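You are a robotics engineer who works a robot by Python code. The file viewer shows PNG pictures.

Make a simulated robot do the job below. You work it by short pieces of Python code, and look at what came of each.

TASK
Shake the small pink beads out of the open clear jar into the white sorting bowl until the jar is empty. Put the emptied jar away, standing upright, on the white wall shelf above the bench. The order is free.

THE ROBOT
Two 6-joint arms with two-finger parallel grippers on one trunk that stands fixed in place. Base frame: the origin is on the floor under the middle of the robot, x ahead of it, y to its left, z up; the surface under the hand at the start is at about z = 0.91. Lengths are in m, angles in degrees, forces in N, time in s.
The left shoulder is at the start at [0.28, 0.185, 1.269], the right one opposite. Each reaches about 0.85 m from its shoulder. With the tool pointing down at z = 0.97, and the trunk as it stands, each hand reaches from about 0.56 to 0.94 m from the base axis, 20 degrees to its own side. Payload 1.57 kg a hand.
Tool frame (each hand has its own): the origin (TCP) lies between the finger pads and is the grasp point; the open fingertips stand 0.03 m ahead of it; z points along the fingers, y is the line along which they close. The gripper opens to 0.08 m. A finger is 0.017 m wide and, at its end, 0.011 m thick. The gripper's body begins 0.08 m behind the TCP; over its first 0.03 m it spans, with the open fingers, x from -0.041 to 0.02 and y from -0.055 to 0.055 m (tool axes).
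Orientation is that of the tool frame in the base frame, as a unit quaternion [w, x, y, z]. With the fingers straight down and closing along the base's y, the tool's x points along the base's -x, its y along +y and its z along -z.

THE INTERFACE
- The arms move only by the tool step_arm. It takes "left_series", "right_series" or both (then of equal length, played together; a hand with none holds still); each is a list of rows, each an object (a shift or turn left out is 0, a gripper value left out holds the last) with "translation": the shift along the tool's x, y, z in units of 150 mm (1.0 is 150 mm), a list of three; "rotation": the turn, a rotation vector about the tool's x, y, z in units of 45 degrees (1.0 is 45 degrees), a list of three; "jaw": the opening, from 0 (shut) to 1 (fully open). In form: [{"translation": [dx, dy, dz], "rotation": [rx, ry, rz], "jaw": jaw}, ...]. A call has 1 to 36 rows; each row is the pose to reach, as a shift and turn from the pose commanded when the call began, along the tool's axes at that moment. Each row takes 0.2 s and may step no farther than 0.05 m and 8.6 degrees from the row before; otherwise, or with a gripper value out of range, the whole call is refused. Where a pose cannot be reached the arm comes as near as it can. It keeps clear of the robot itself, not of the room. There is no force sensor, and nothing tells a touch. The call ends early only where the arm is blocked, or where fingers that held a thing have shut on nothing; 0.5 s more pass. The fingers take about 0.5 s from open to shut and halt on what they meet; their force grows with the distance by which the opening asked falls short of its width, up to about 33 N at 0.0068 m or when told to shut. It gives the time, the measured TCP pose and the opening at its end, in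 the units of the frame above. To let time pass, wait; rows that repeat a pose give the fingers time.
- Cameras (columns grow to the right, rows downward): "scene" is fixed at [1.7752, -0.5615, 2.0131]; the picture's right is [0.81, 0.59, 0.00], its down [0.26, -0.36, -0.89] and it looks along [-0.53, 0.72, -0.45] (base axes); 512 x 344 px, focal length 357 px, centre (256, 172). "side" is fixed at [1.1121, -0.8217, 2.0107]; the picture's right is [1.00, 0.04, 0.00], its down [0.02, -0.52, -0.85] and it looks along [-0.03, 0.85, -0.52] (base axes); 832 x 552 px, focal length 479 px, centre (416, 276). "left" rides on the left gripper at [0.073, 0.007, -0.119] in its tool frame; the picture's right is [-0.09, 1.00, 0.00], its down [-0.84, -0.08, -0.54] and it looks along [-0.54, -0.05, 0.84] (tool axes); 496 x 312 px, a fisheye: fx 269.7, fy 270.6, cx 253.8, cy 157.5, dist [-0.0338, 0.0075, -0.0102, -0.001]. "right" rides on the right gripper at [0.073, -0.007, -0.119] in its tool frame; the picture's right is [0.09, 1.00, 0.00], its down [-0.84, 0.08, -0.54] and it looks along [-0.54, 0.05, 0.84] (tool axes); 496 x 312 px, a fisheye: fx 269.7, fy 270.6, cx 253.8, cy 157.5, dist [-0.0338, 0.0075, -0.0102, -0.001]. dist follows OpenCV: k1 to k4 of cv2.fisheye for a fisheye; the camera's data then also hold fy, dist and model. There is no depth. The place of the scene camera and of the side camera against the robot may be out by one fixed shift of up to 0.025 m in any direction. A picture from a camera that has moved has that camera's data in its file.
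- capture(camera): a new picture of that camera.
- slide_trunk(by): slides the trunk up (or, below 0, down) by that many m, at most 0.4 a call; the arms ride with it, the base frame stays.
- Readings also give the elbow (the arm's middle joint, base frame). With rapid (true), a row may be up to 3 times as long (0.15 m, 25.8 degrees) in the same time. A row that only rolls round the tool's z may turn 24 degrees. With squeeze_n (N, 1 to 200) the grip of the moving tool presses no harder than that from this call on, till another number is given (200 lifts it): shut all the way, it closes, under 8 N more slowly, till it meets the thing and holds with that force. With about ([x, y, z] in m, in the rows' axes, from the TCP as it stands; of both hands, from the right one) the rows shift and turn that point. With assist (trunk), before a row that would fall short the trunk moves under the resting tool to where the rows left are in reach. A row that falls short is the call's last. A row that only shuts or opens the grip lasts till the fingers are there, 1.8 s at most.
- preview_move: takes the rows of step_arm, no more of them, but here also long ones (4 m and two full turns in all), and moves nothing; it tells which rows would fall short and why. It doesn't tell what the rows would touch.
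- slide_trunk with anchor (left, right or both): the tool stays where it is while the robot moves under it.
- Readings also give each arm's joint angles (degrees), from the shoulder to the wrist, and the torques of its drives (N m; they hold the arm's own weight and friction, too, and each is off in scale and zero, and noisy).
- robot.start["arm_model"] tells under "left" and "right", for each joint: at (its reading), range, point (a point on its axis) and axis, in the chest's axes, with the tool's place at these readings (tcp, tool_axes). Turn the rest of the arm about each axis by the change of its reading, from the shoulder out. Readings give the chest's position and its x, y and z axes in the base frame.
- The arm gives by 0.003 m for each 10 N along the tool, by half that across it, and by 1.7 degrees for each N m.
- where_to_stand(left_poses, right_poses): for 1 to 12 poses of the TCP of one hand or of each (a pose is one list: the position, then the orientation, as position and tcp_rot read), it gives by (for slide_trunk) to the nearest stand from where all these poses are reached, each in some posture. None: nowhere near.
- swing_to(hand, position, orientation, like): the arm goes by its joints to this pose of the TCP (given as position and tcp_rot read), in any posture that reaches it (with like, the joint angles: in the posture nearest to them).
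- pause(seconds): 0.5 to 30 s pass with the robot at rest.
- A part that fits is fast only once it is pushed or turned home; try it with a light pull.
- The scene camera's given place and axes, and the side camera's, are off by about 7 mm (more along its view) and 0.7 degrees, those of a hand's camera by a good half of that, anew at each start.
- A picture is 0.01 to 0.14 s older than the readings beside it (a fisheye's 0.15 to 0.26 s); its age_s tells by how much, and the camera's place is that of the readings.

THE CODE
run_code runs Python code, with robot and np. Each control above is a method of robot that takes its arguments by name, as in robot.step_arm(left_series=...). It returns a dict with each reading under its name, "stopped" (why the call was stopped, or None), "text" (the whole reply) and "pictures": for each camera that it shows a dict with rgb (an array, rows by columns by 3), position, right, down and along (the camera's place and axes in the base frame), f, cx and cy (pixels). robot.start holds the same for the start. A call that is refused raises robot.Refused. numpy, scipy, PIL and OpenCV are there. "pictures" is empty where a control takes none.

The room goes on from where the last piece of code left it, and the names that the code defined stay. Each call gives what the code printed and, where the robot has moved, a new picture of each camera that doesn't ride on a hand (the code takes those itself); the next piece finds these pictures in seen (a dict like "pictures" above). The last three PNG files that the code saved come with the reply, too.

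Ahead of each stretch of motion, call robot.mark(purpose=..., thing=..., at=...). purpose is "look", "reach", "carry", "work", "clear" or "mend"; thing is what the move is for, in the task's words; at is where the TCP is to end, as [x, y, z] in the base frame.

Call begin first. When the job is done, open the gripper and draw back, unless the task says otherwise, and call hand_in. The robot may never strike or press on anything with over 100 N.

Request:
begin()

```text
The code runs in /workdir/runs/start0.
time_s: 0.0
left_position: [0.6348, 0.1846, 1.5096]
left_tcp_rot: [-0.001, 0.0, 1.0, 0.0]
left_width: 0.0799
left_joint angles: [0.0, 12.2, 0.0, 53.6, 0.0, 114.2, 0.0]
left_joint torques: [0.05, -9.19, -0.2, -4.69, -0.04, 0.01, -0.02]
left_elbow: [0.3841, 0.1849, 1.5809]
right_position: [0.7453, -0.1855, 1.3114]
right_tcp_rot: [-0.001, 0.0, 1.0, 0.0]
right_width: 0.0801
right_joint angles: [0.0, 25.1, 0.0, 74.7, 0.0, 80.1, 0.0]
right_joint torques: [1.34, -12.16, -0.79, -5.09, -0.02, 0.17, 0.12]
right_elbow: [0.4512, -0.1851, 1.5522]
trunk travel left (down, up): [-0.864, 0.126]
chest position: [0.2799, -0.0, 1.2691]
chest axes: [[1.0, 0.0, -0.0001], [0.0, 1.0, 0.0], [0.0001, 0.0, 1.0]]
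at 0 s; pictures: scene, side
```

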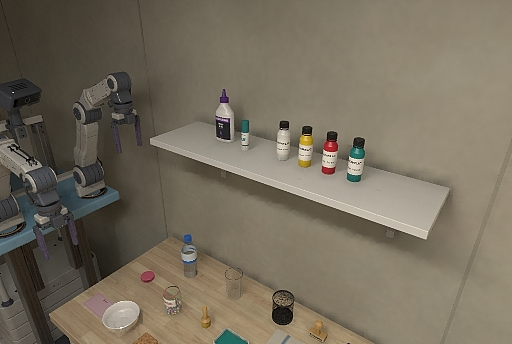

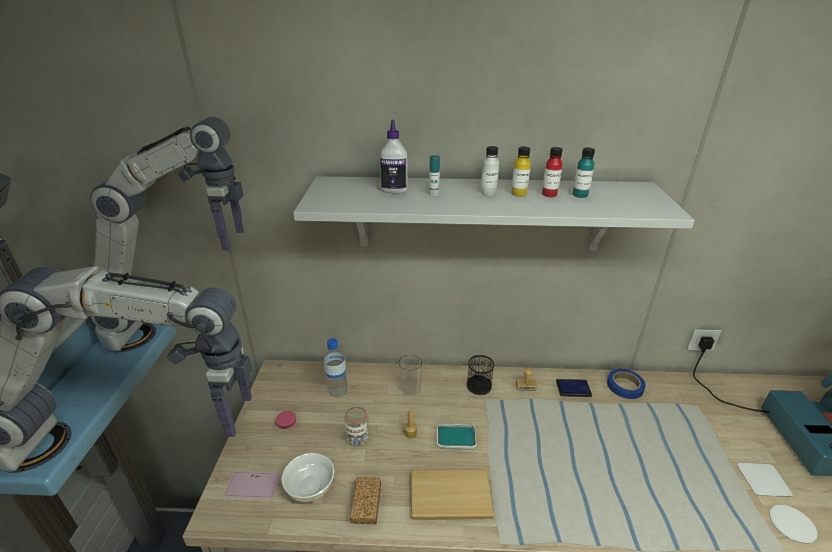

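```python
from PIL import Image
import json
print(robot.start.keys())
print(robot.start['arm_model'])
P=robot.start['pictures']
for k,v in P.items():
    print(k,{a:b for a,b in v.items() if a!='rgb'})
im=Image.fromarray(P['side']['rgb'])
im.crop((210,320,510,540)).resize((1500,1100),Image.BICUBIC).save('a.png')
im=Image.fromarray(P['scene']['rgb'])
im.crop((70,220,290,344)).resize((1540,868),Image.BICUBIC).save('b.png')
l=robot.capture(camera='left');r=robot.capture(camera='right')
print(l['text'])
for c,k in((l,'left'),(r,'right')):
    print({a:b for a,b in c['pictures'][k].items() if a!='rgb'})
Image.fromarray(np.vstack([l['pictures']['left']['rgb'],r['pictures']['right']['rgb']])).resize((992,1248),Image.BICUBIC).save('c.png')
```

```text
dict_keys(['stopped', 'text', 'time_s', 'left_position', 'left_tcp_rot', 'left_width', 'left_joint angles', 'left_joint torques', 'left_elbow', 'right_position', 'right_tcp_rot', 'right_width', 'right_joint angles', 'right_joint torques', 'right_elbow', 'trunk travel left (down, up)', 'chest position', 'chest axes', 'pictures', 'arm_model'])
{'left': {'at': [0.02, 12.18, 0.0, 53.6, 0.02, 114.21, -0.01], 'range': [[-112.0, 112.0], [-18.0, 155.0], [0.0, 0.0], [2.0, 147.0], [-164.0, 164.0], [-115.0, 115.0], [-172.0, 172.0]], 'point': [[-0.0001, 0.185, -0.0999], [-0.0001, 0.185, 0.0001], [0.0207, 0.185, 0.0965], [0.1039, 0.185, 0.3138], [0.1744, 0.1851, 0.3845], [0.3551, 0.1851, 0.4657], [0.3551, 0.1851, 0.3957]], 'axis': [[-0.0001, 0.0, 1.0], [-0.0003, 1.0, 0.0], [0.0, 0.0, 0.0], [-0.0003, 1.0, 0.0], [-0.912, -0.0003, -0.4102], [-0.0002, 1.0, -0.0003], [-0.0002, 0.0003, 1.0]], 'slides': [False, False, False, False, False, False, False], 'tcp': [0.3551, 0.185, 0.2407], 'tool_axes': [[-1.0, 0.0001, -0.0002], [0.0001, 1.0, -0.0003], [0.0002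, -0.0003, -1.0]]}, 'right': {'at': [0.0, 25.14, 0.0, 74.74, 0.0, 80.14, 0.0], 'range': [[-112.0, 112.0], [-18.0, 155.0], [0.0, 0.0], [2.0, 147.0], [-164.0, 164.0], [-115.0, 115.0], [-172.0, 172.0]], 'point': [[-0.0001, -0.185, -0.0999], [-0.0001, -0.185, 0.0001], [0.0418, -0.185, 0.0894], [0.1716, -0.185, 0.2825], [0.2695, -0.185, 0.3015], [0.4648, -0.185, 0.2675], [0.4648, -0.185, 0.1975]], 'axis': [[0.0001, 0.0, -1.0], [0.0001, 1.0, 0.0], [0.0, 0.0, 0.0], [0.0001, 1.0, 0.0], [0.9852, -0.0001, -0.1714], [0.0, 1.0, -0.0001], [-0.0001, -0.0001, -1.0]], 'slides': [False, False, False, False, False, False, False], 'tcp': [0.4647, -0.185, 0.0425], 'tool_axes': [[-1.0, 0.0001, 0.0001], [0.0001, 1.0, -0.0001], [-0.0001, -0.0001, -1.0]]}}
scene {'position': array([ 1.7752, -0.5615,  2.0131]), 'right': array([0.807 , 0.5905, 0.    ]), 'down': array([ 0.2649, -0.362 , -0.8938]), 'along': array([-0.5278,  0.7213, -0.4486]), 'f': 356.9, 'cx': 256.0, 'cy': 172.0, 'age_s': 0.038}
right {'position': array([ 0.6711, -0.191 ,  1.4312]), 'right': array([-9.320e-02,  9.957e-01, -7.000e-04]), 'down': array([0.8365, 0.0788, 0.5424]), 'along': array([ 0.5401,  0.05  , -0.8401]), 'f': 269.7, 'cx': 253.8, 'cy': 157.5, 'fy': 270.6, 'dist': array([-0.0338,  0.0075, -0.0102, -0.001 ]), 'model': 'fisheye', 'age_s': 0.247}
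left {'position': array([0.5622, 0.1912, 1.6292]), 'right': array([ 9.140e-02,  9.958e-01, -2.000e-04]), 'down': array([ 0.8367, -0.0767,  0.5423]), 'along': array([ 0.5401, -0.0497, -0.8402]), 'f': 269.7, 'cx': 253.8, 'cy': 157.5, 'fy': 270.6, 'dist': array([-0.0338,  0.0075, -0.0102, -0.001 ]), 'model': 'fisheye', 'age_s': 0.201}
side {'position': array([ 1.1121, -0.8217,  2.0107]), 'right': array([0.9992, 0.0408, 0.    ]), 'down': array([ 0.0212, -0.5194, -0.8542]), 'along': array([-0.0348,  0.8535, -0.5199]), 'f': 478.9, 'cx': 416.0, 'cy': 276.0, 'age_s': 0.045}
taken
{'position': array([0.5622, 0.1912, 1.6292]), 'right': array([ 9.140e-02,  9.958e-01, -2.000e-04]), 'down': array([ 0.8367, -0.0767,  0.5423]), 'along': array([ 0.5401, -0.0497, -0.8402]), 'f': 269.7, 'cx': 253.8, 'cy': 157.5, 'fy': 270.6, 'dist': array([-0.0338,  0.0075, -0.0102, -0.001 ]), 'model': 'fisheye', 'age_s': 0.201}
{'position': array([ 0.6711, -0.191 ,  1.4312]), 'right': array([-9.320e-02,  9.957e-01, -7.000e-04]), 'down': array([0.8365, 0.0788, 0.5424]), 'along': array([ 0.5401,  0.05  , -0.8401]), 'f': 269.7, 'cx': 253.8, 'cy': 157.5, 'fy': 270.6, 'dist': array([-0.0338,  0.0075, -0.0102, -0.001 ]), 'model': 'fisheye', 'age_s': 0.247}
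at 0 s; pictures: a.png, b.png, c.png
```

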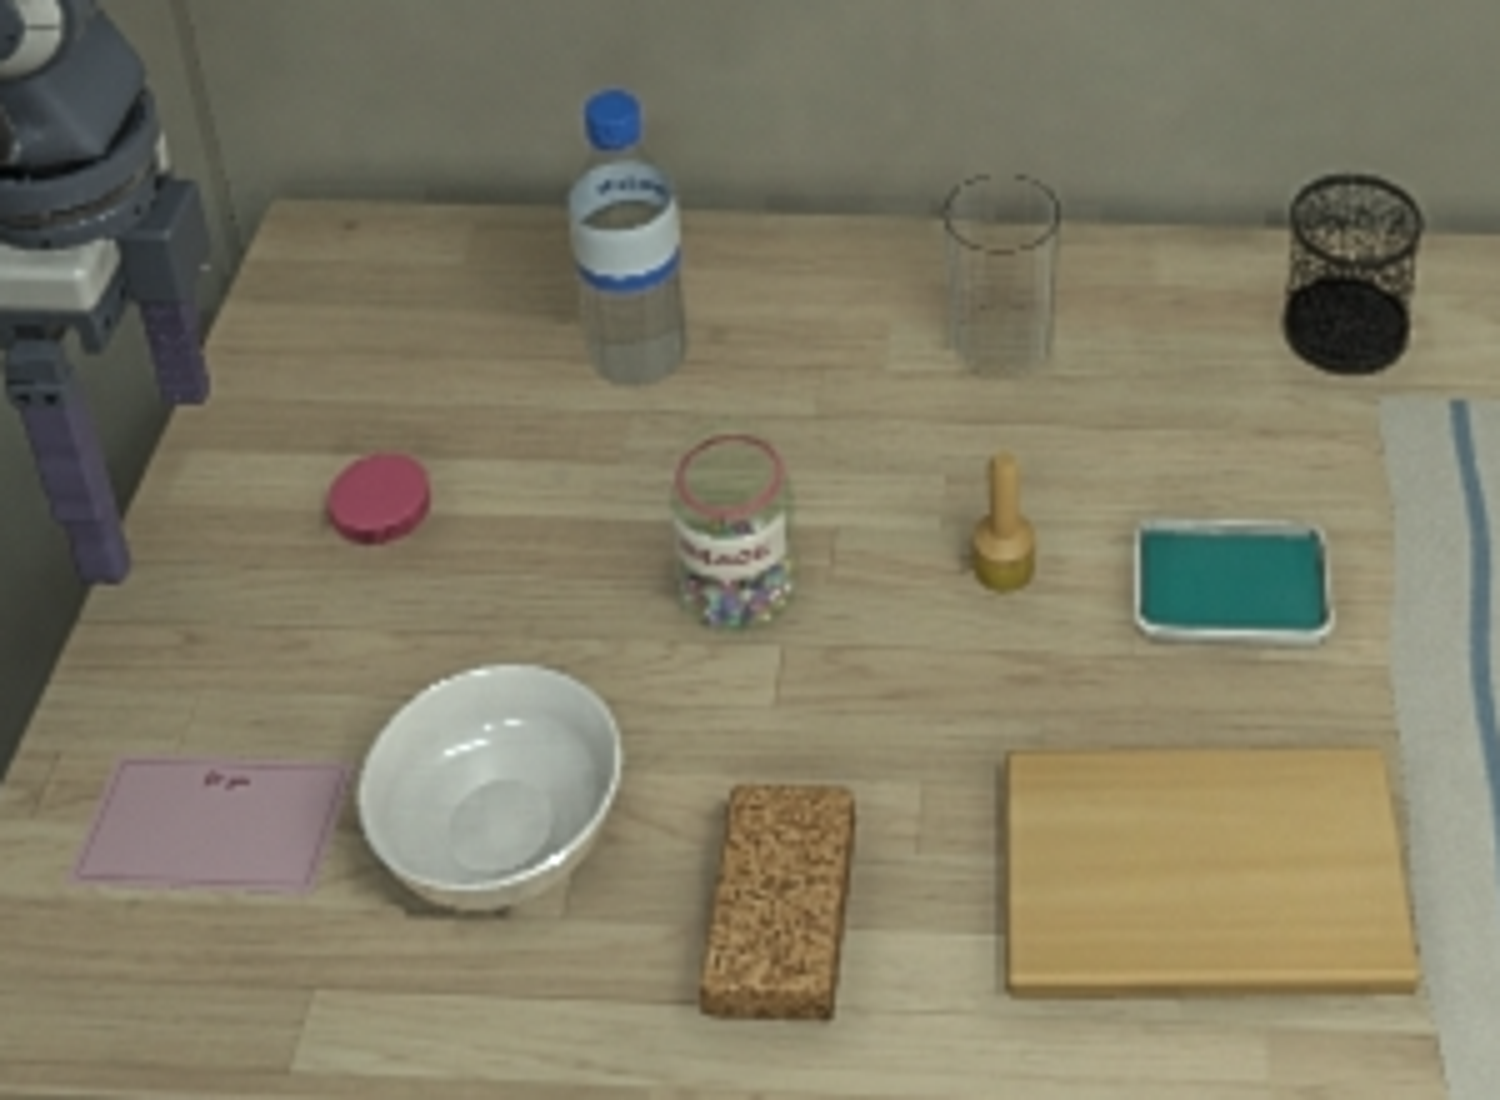

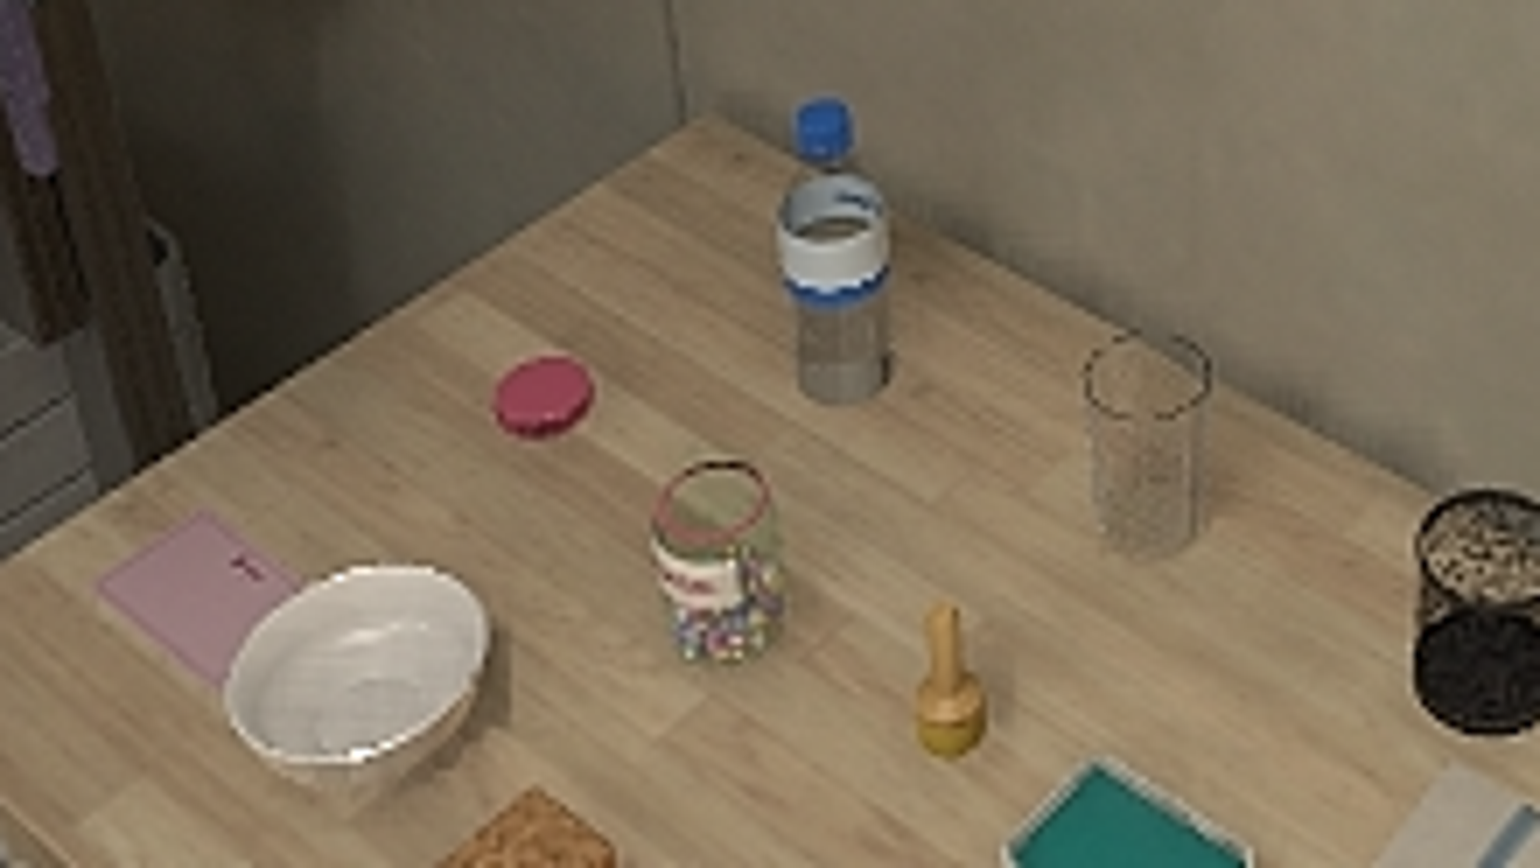

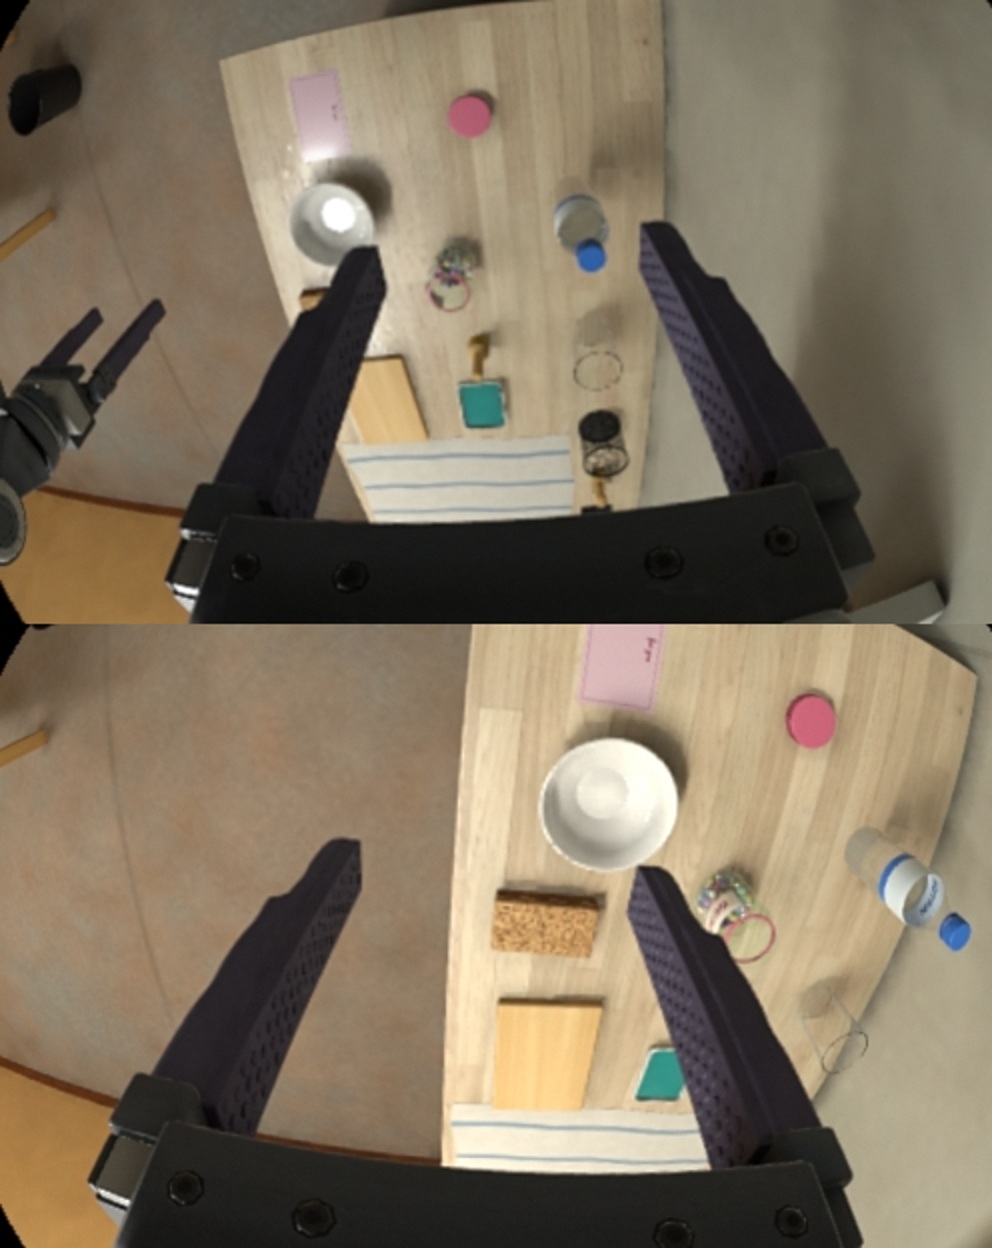

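```python
import cv2
from scipy.spatial.transform import Rotation as Rot
from scipy.optimize import least_squares
C0={'side':P['side'],'scene':P['scene'],'left':l['pictures']['left'],'right':r['pictures']['right']}
def ray(c,u,v):
    if c.get('model')=='fisheye':
        K=np.array([[c['f'],0,c['cx']],[0,c['fy'],c['cy']],[0,0,1]])
        x,y=cv2.fisheye.undistortPoints(np.array([[[u,v]]],float),K,np.array(c['dist'],float))[0,0]
    else:
        x=(u-c['cx'])/c['f'];y=(v-c['cy'])/c['f']
    d=x*np.array(c['right'])+y*np.array(c['down'])+np.array(c['along'])
    return np.array(c['position']),d/np.linalg.norm(d)
def proj(c,p):
    p=np.atleast_2d(p)-c['position']
    x=p@c['right'];y=p@c['down'];z=p@c['along']
    if c.get('model')=='fisheye':
        rr=np.hypot(x,y);th=np.arctan2(rr,z);k=c['dist']
        td=th*(1+k[0]*th**2+k[1]*th**4+k[2]*th**6+k[3]*th**8)
        return np.stack([c['cx']+c['f']*td*x/rr,c['cy']+c['fy']*td*y/rr],-1)
    return np.stack([c['cx']+c['f']*x/z,c['cy']+c['f']*y/z],-1)
def onz(c,u,v,z):
    o,d=ray(c,u,v);return o+d*(z-o[2])/d[2]
def tri(obs):
    A=np.zeros((3,3));b=np.zeros(3);rs=[]
    for c,u,v in obs:
        o,d=ray(c,u,v);M=np.eye(3)-np.outer(d,d);A+=M;b+=M@o;rs.append((M,o))
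    p=np.linalg.solve(A,b)
    return p,[round(float(np.linalg.norm(M@(p-o))),4) for M,o in rs]
def zoom(c,box,s,name=None):
    im=Image.fromarray(c['rgb']).crop(box).resize(((box[2]-box[0])*s,(box[3]-box[1])*s),Image.BICUBIC)
    if name: im.save(name)
    return im
np.set_printoptions(precision=4,suppress=True)
zoom(C0['side'],(330,345,440,455),12,'a.png')
zoom(C0['right'],(335,110,445,230),11,'b.png')
zoom(C0['left'],(205,95,325,205),11,'c.png')
```

```text
at 0 s; pictures: a.png, b.png, c.png
```

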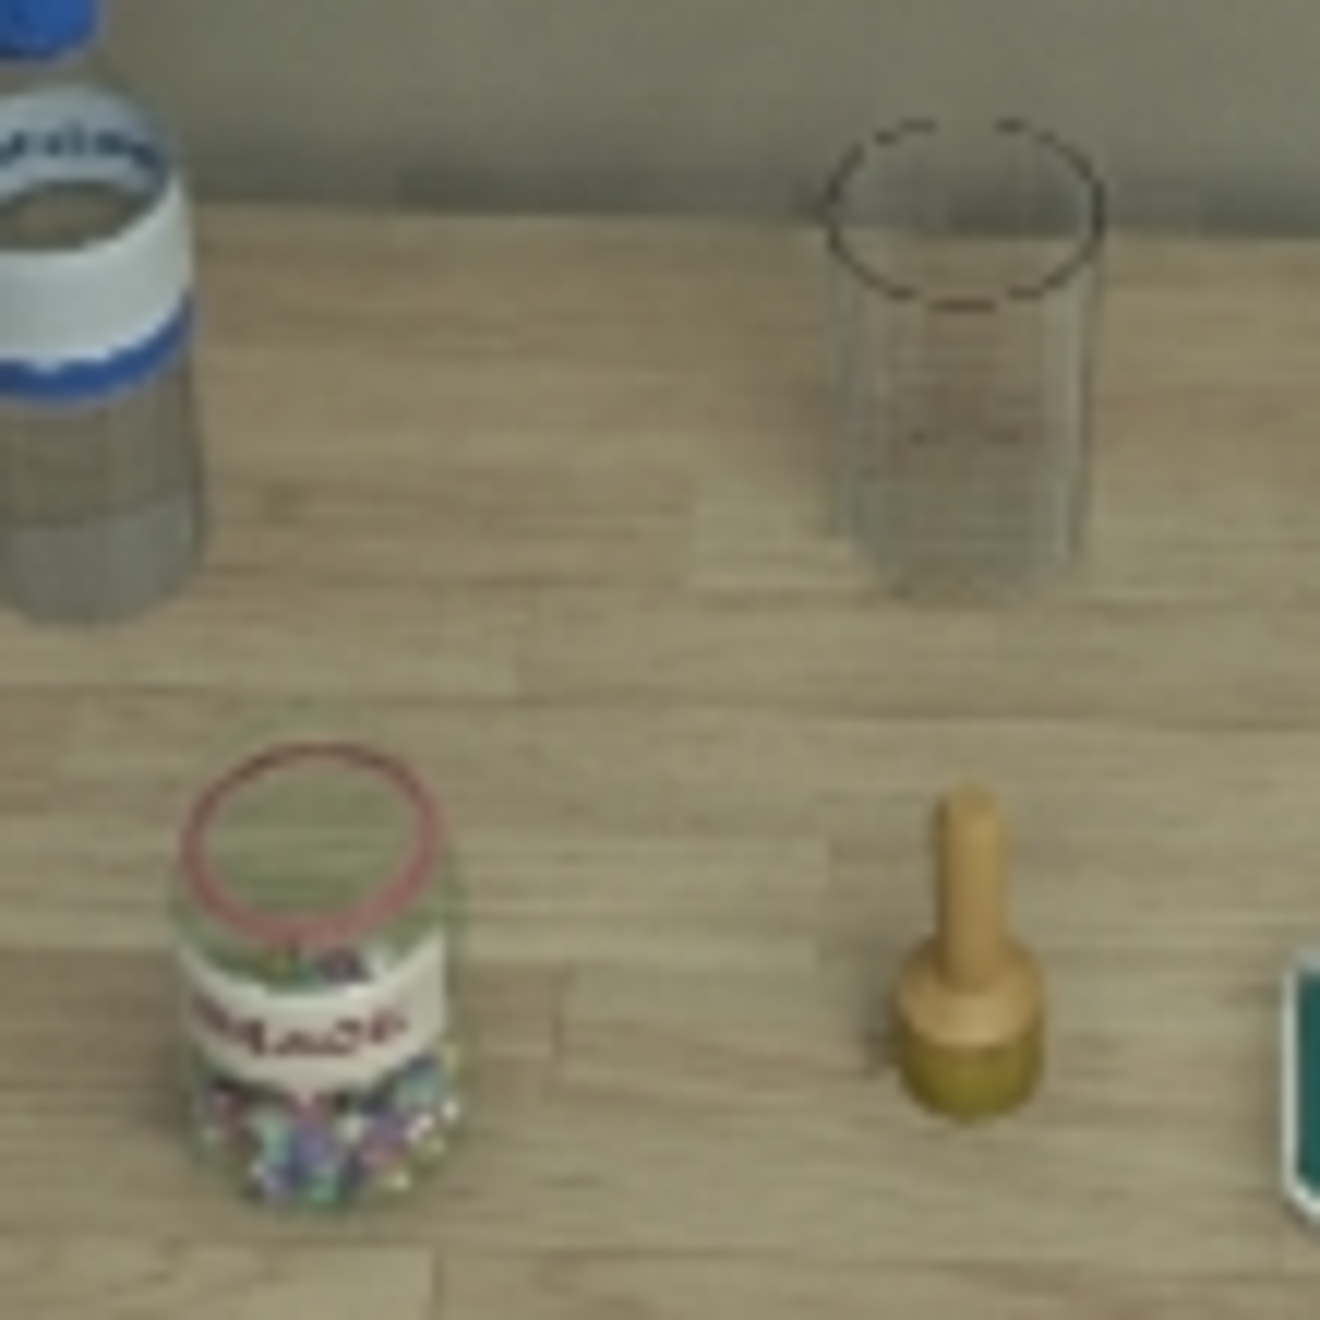

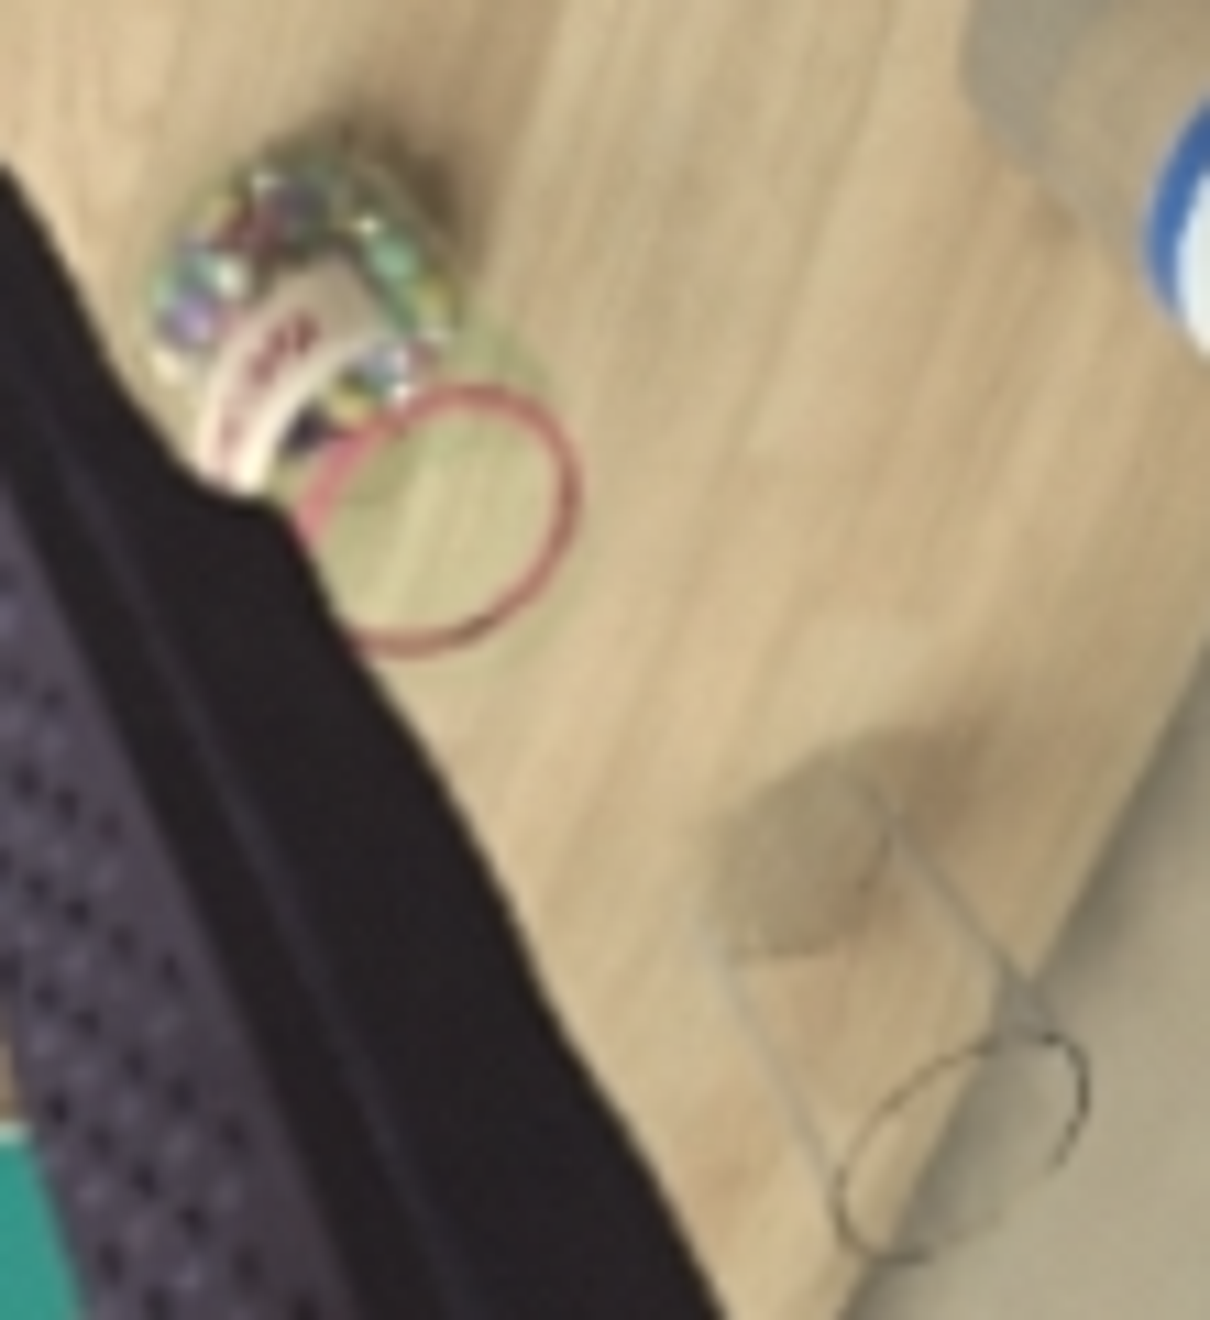

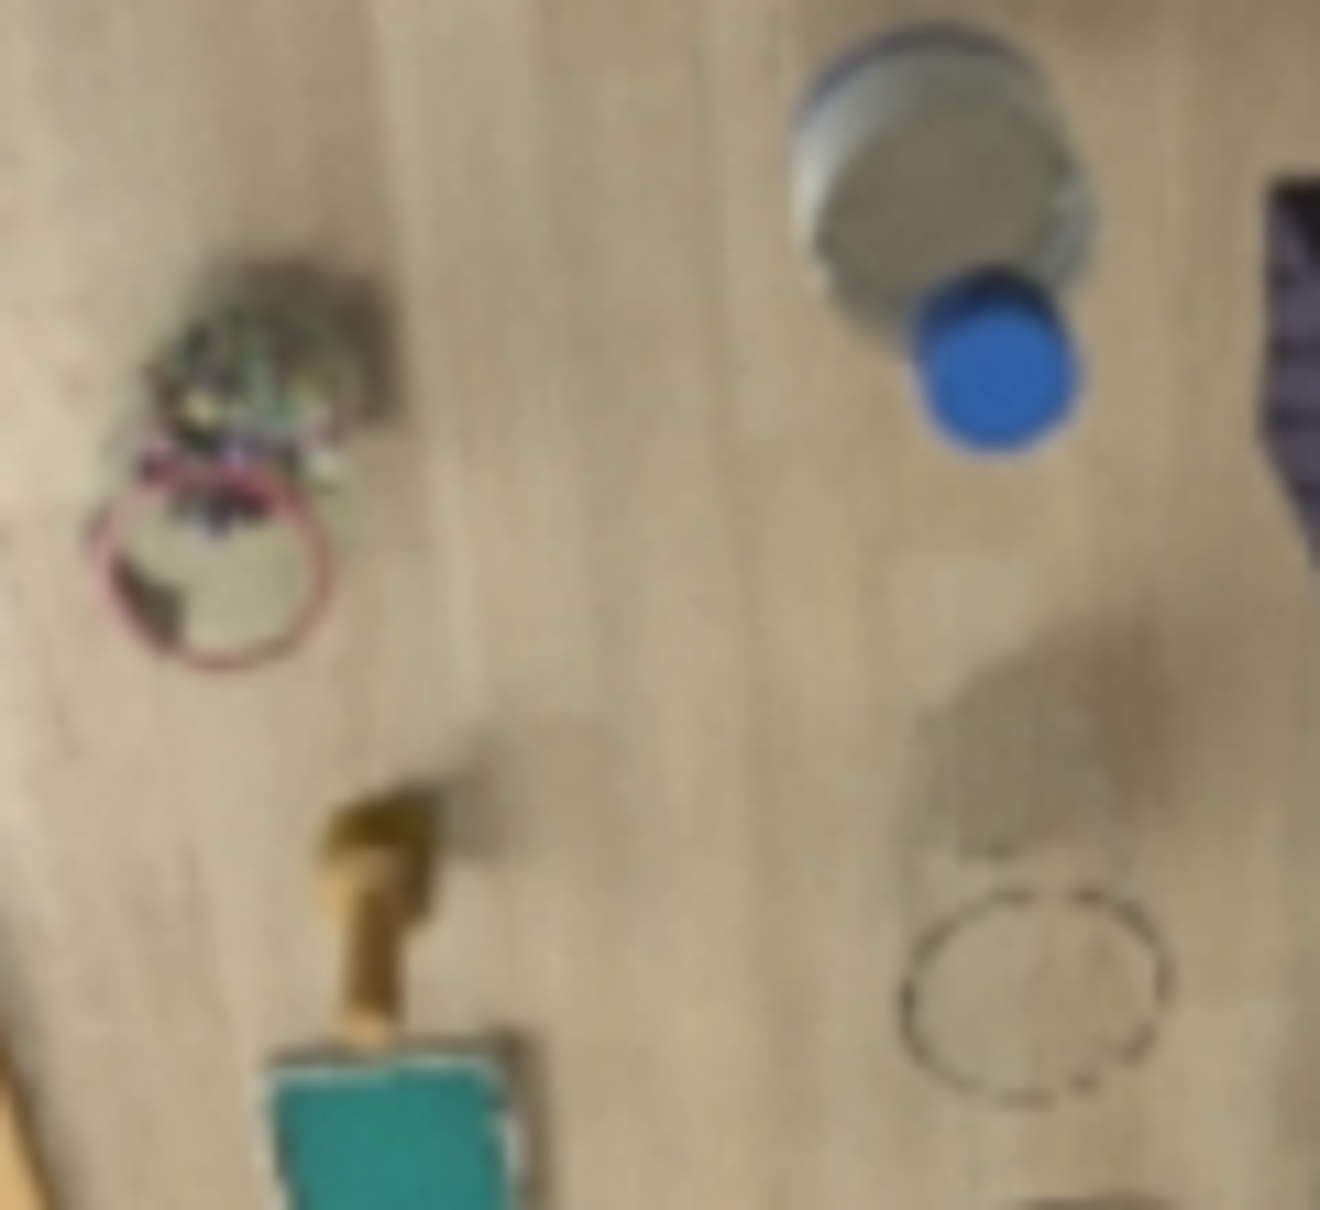

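```python
zoom(C0['right'],(216,0,496,260),5,'a.png')
zoom(C0['left'],(100,0,350,260),5,'b.png')
zoom(C0['scene'],(40,224,340,344),5,'c.png')
```

```text
at 0 s; pictures: a.png, b.png, c.png
```

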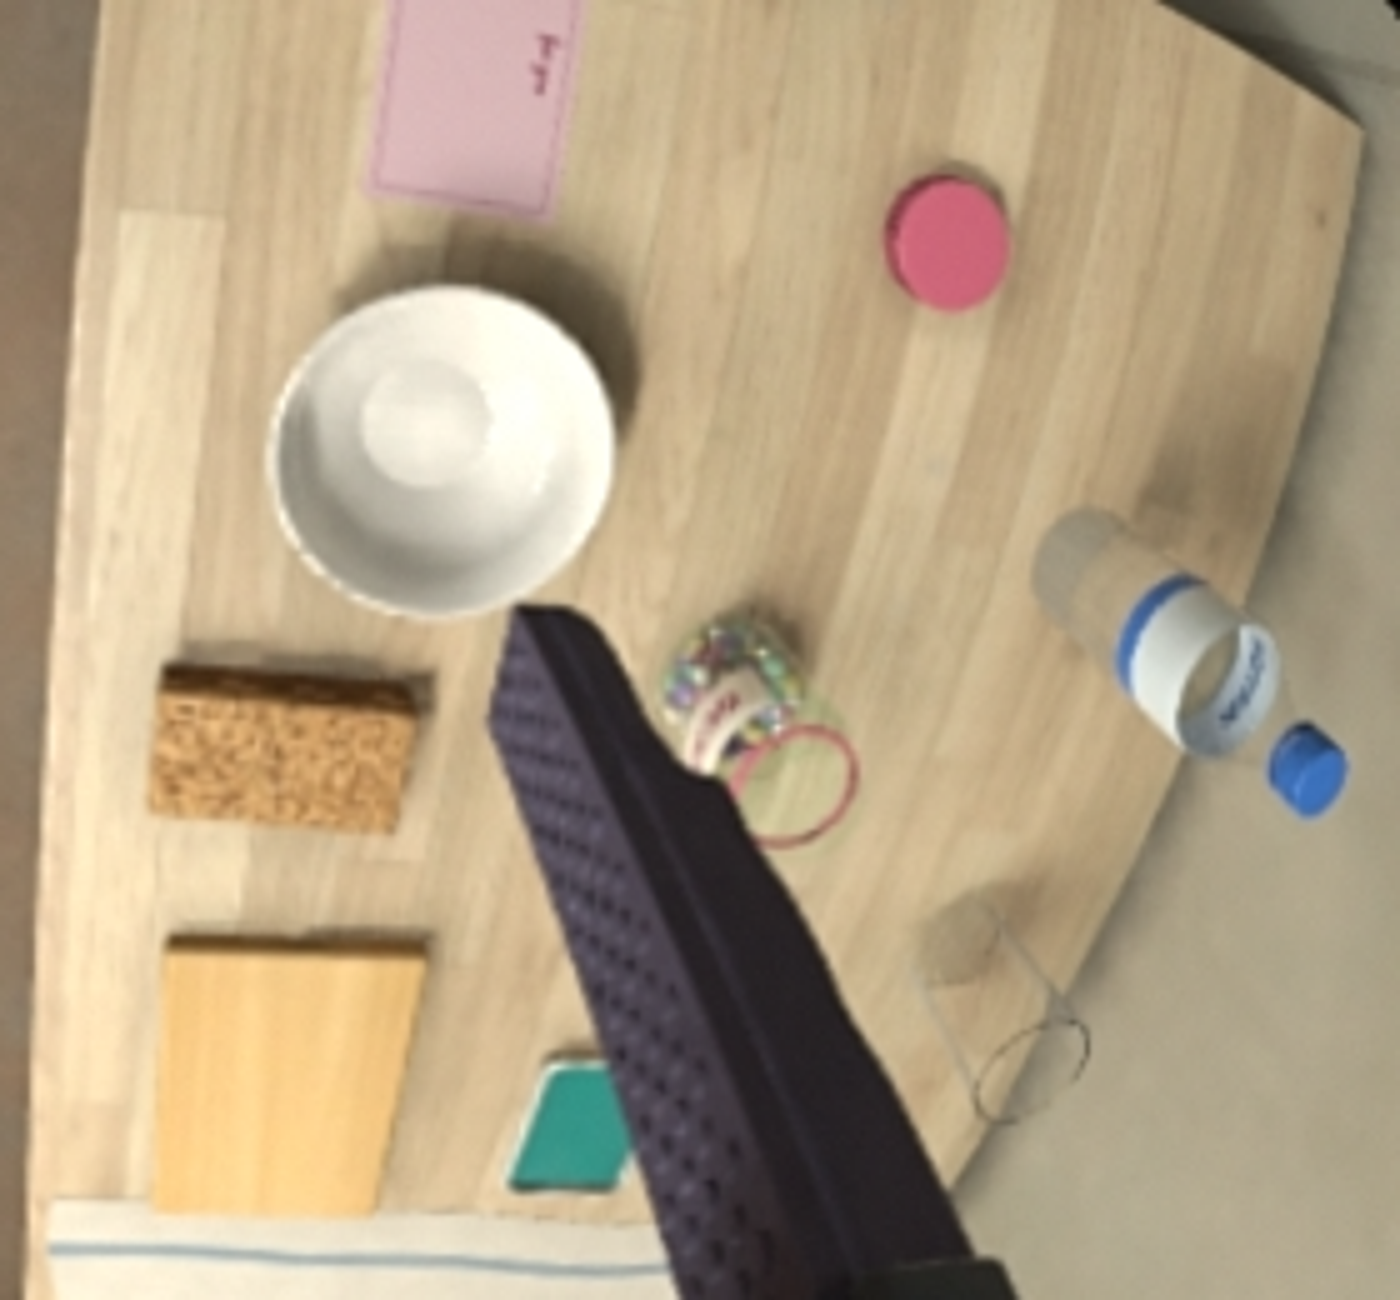

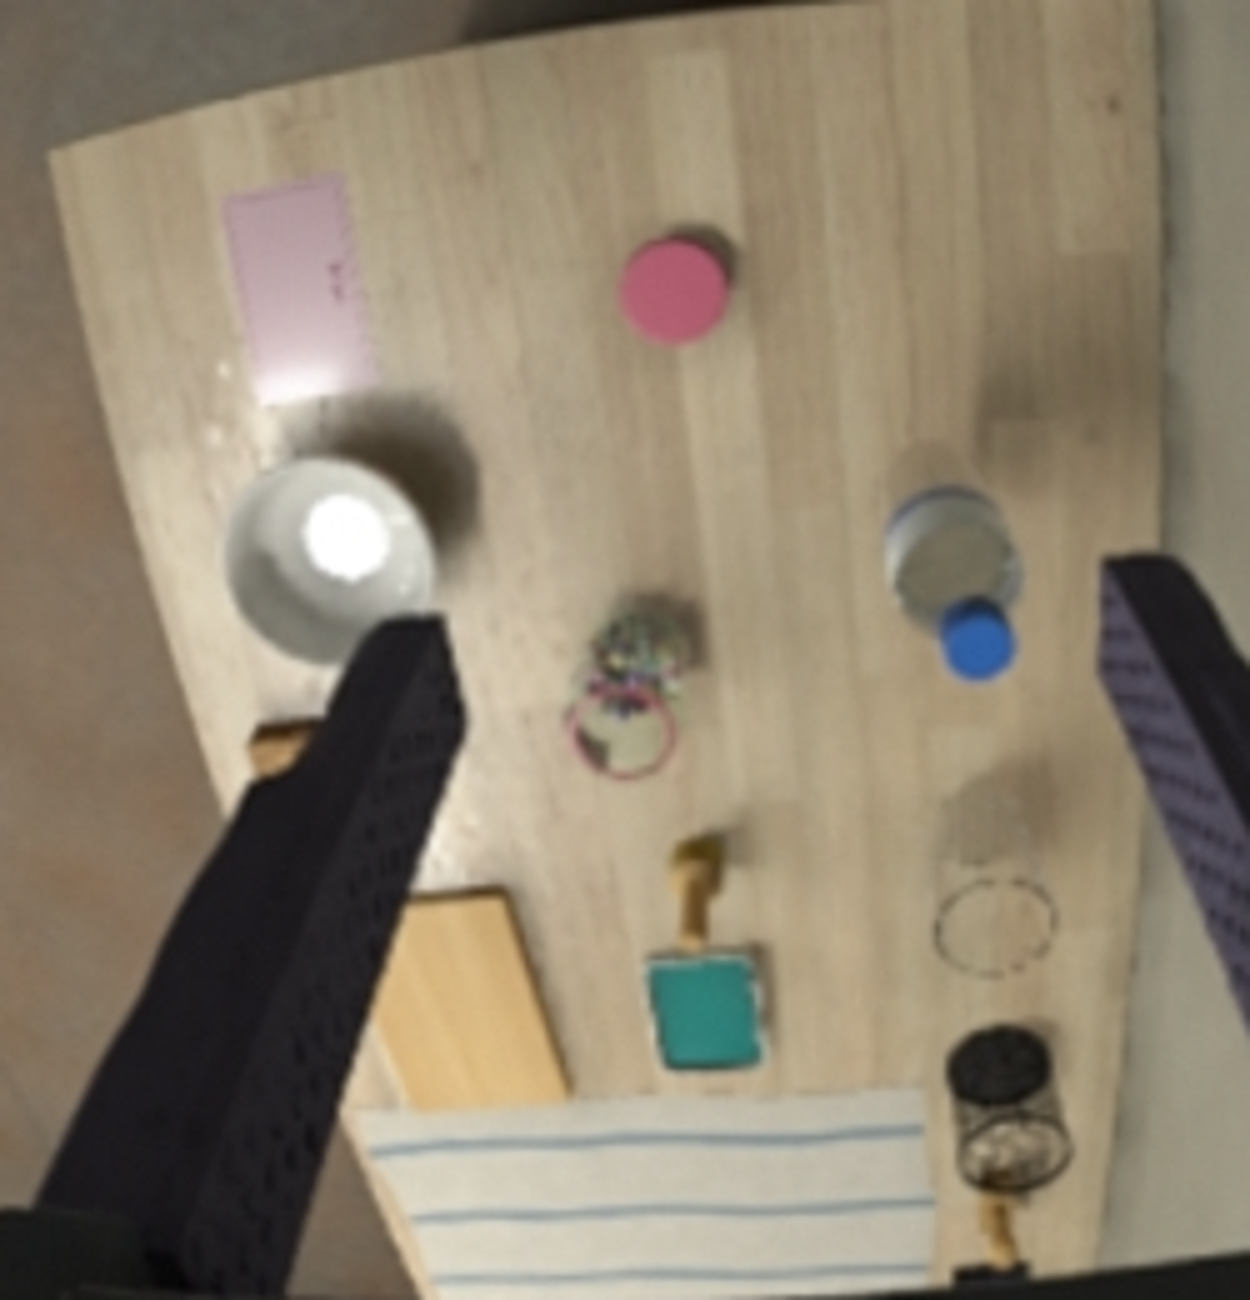

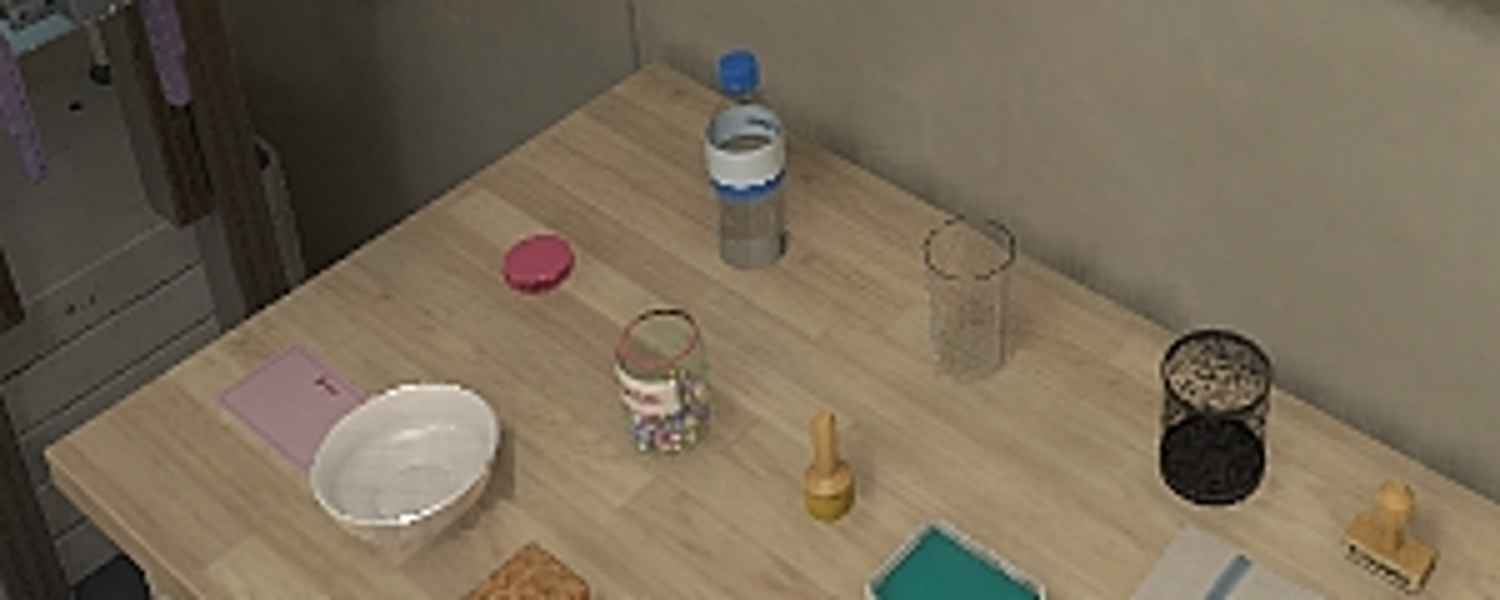

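```python
zoom(C0['side'],(180,100,480,270),5,'a.png')
zoom(C0['scene'],(95,70,295,190),7,'b.png')
zoom(C0['side'],(160,350,320,552),6,'c.png')
```

```text
at 0 s; pictures: a.png, b.png, c.png
```

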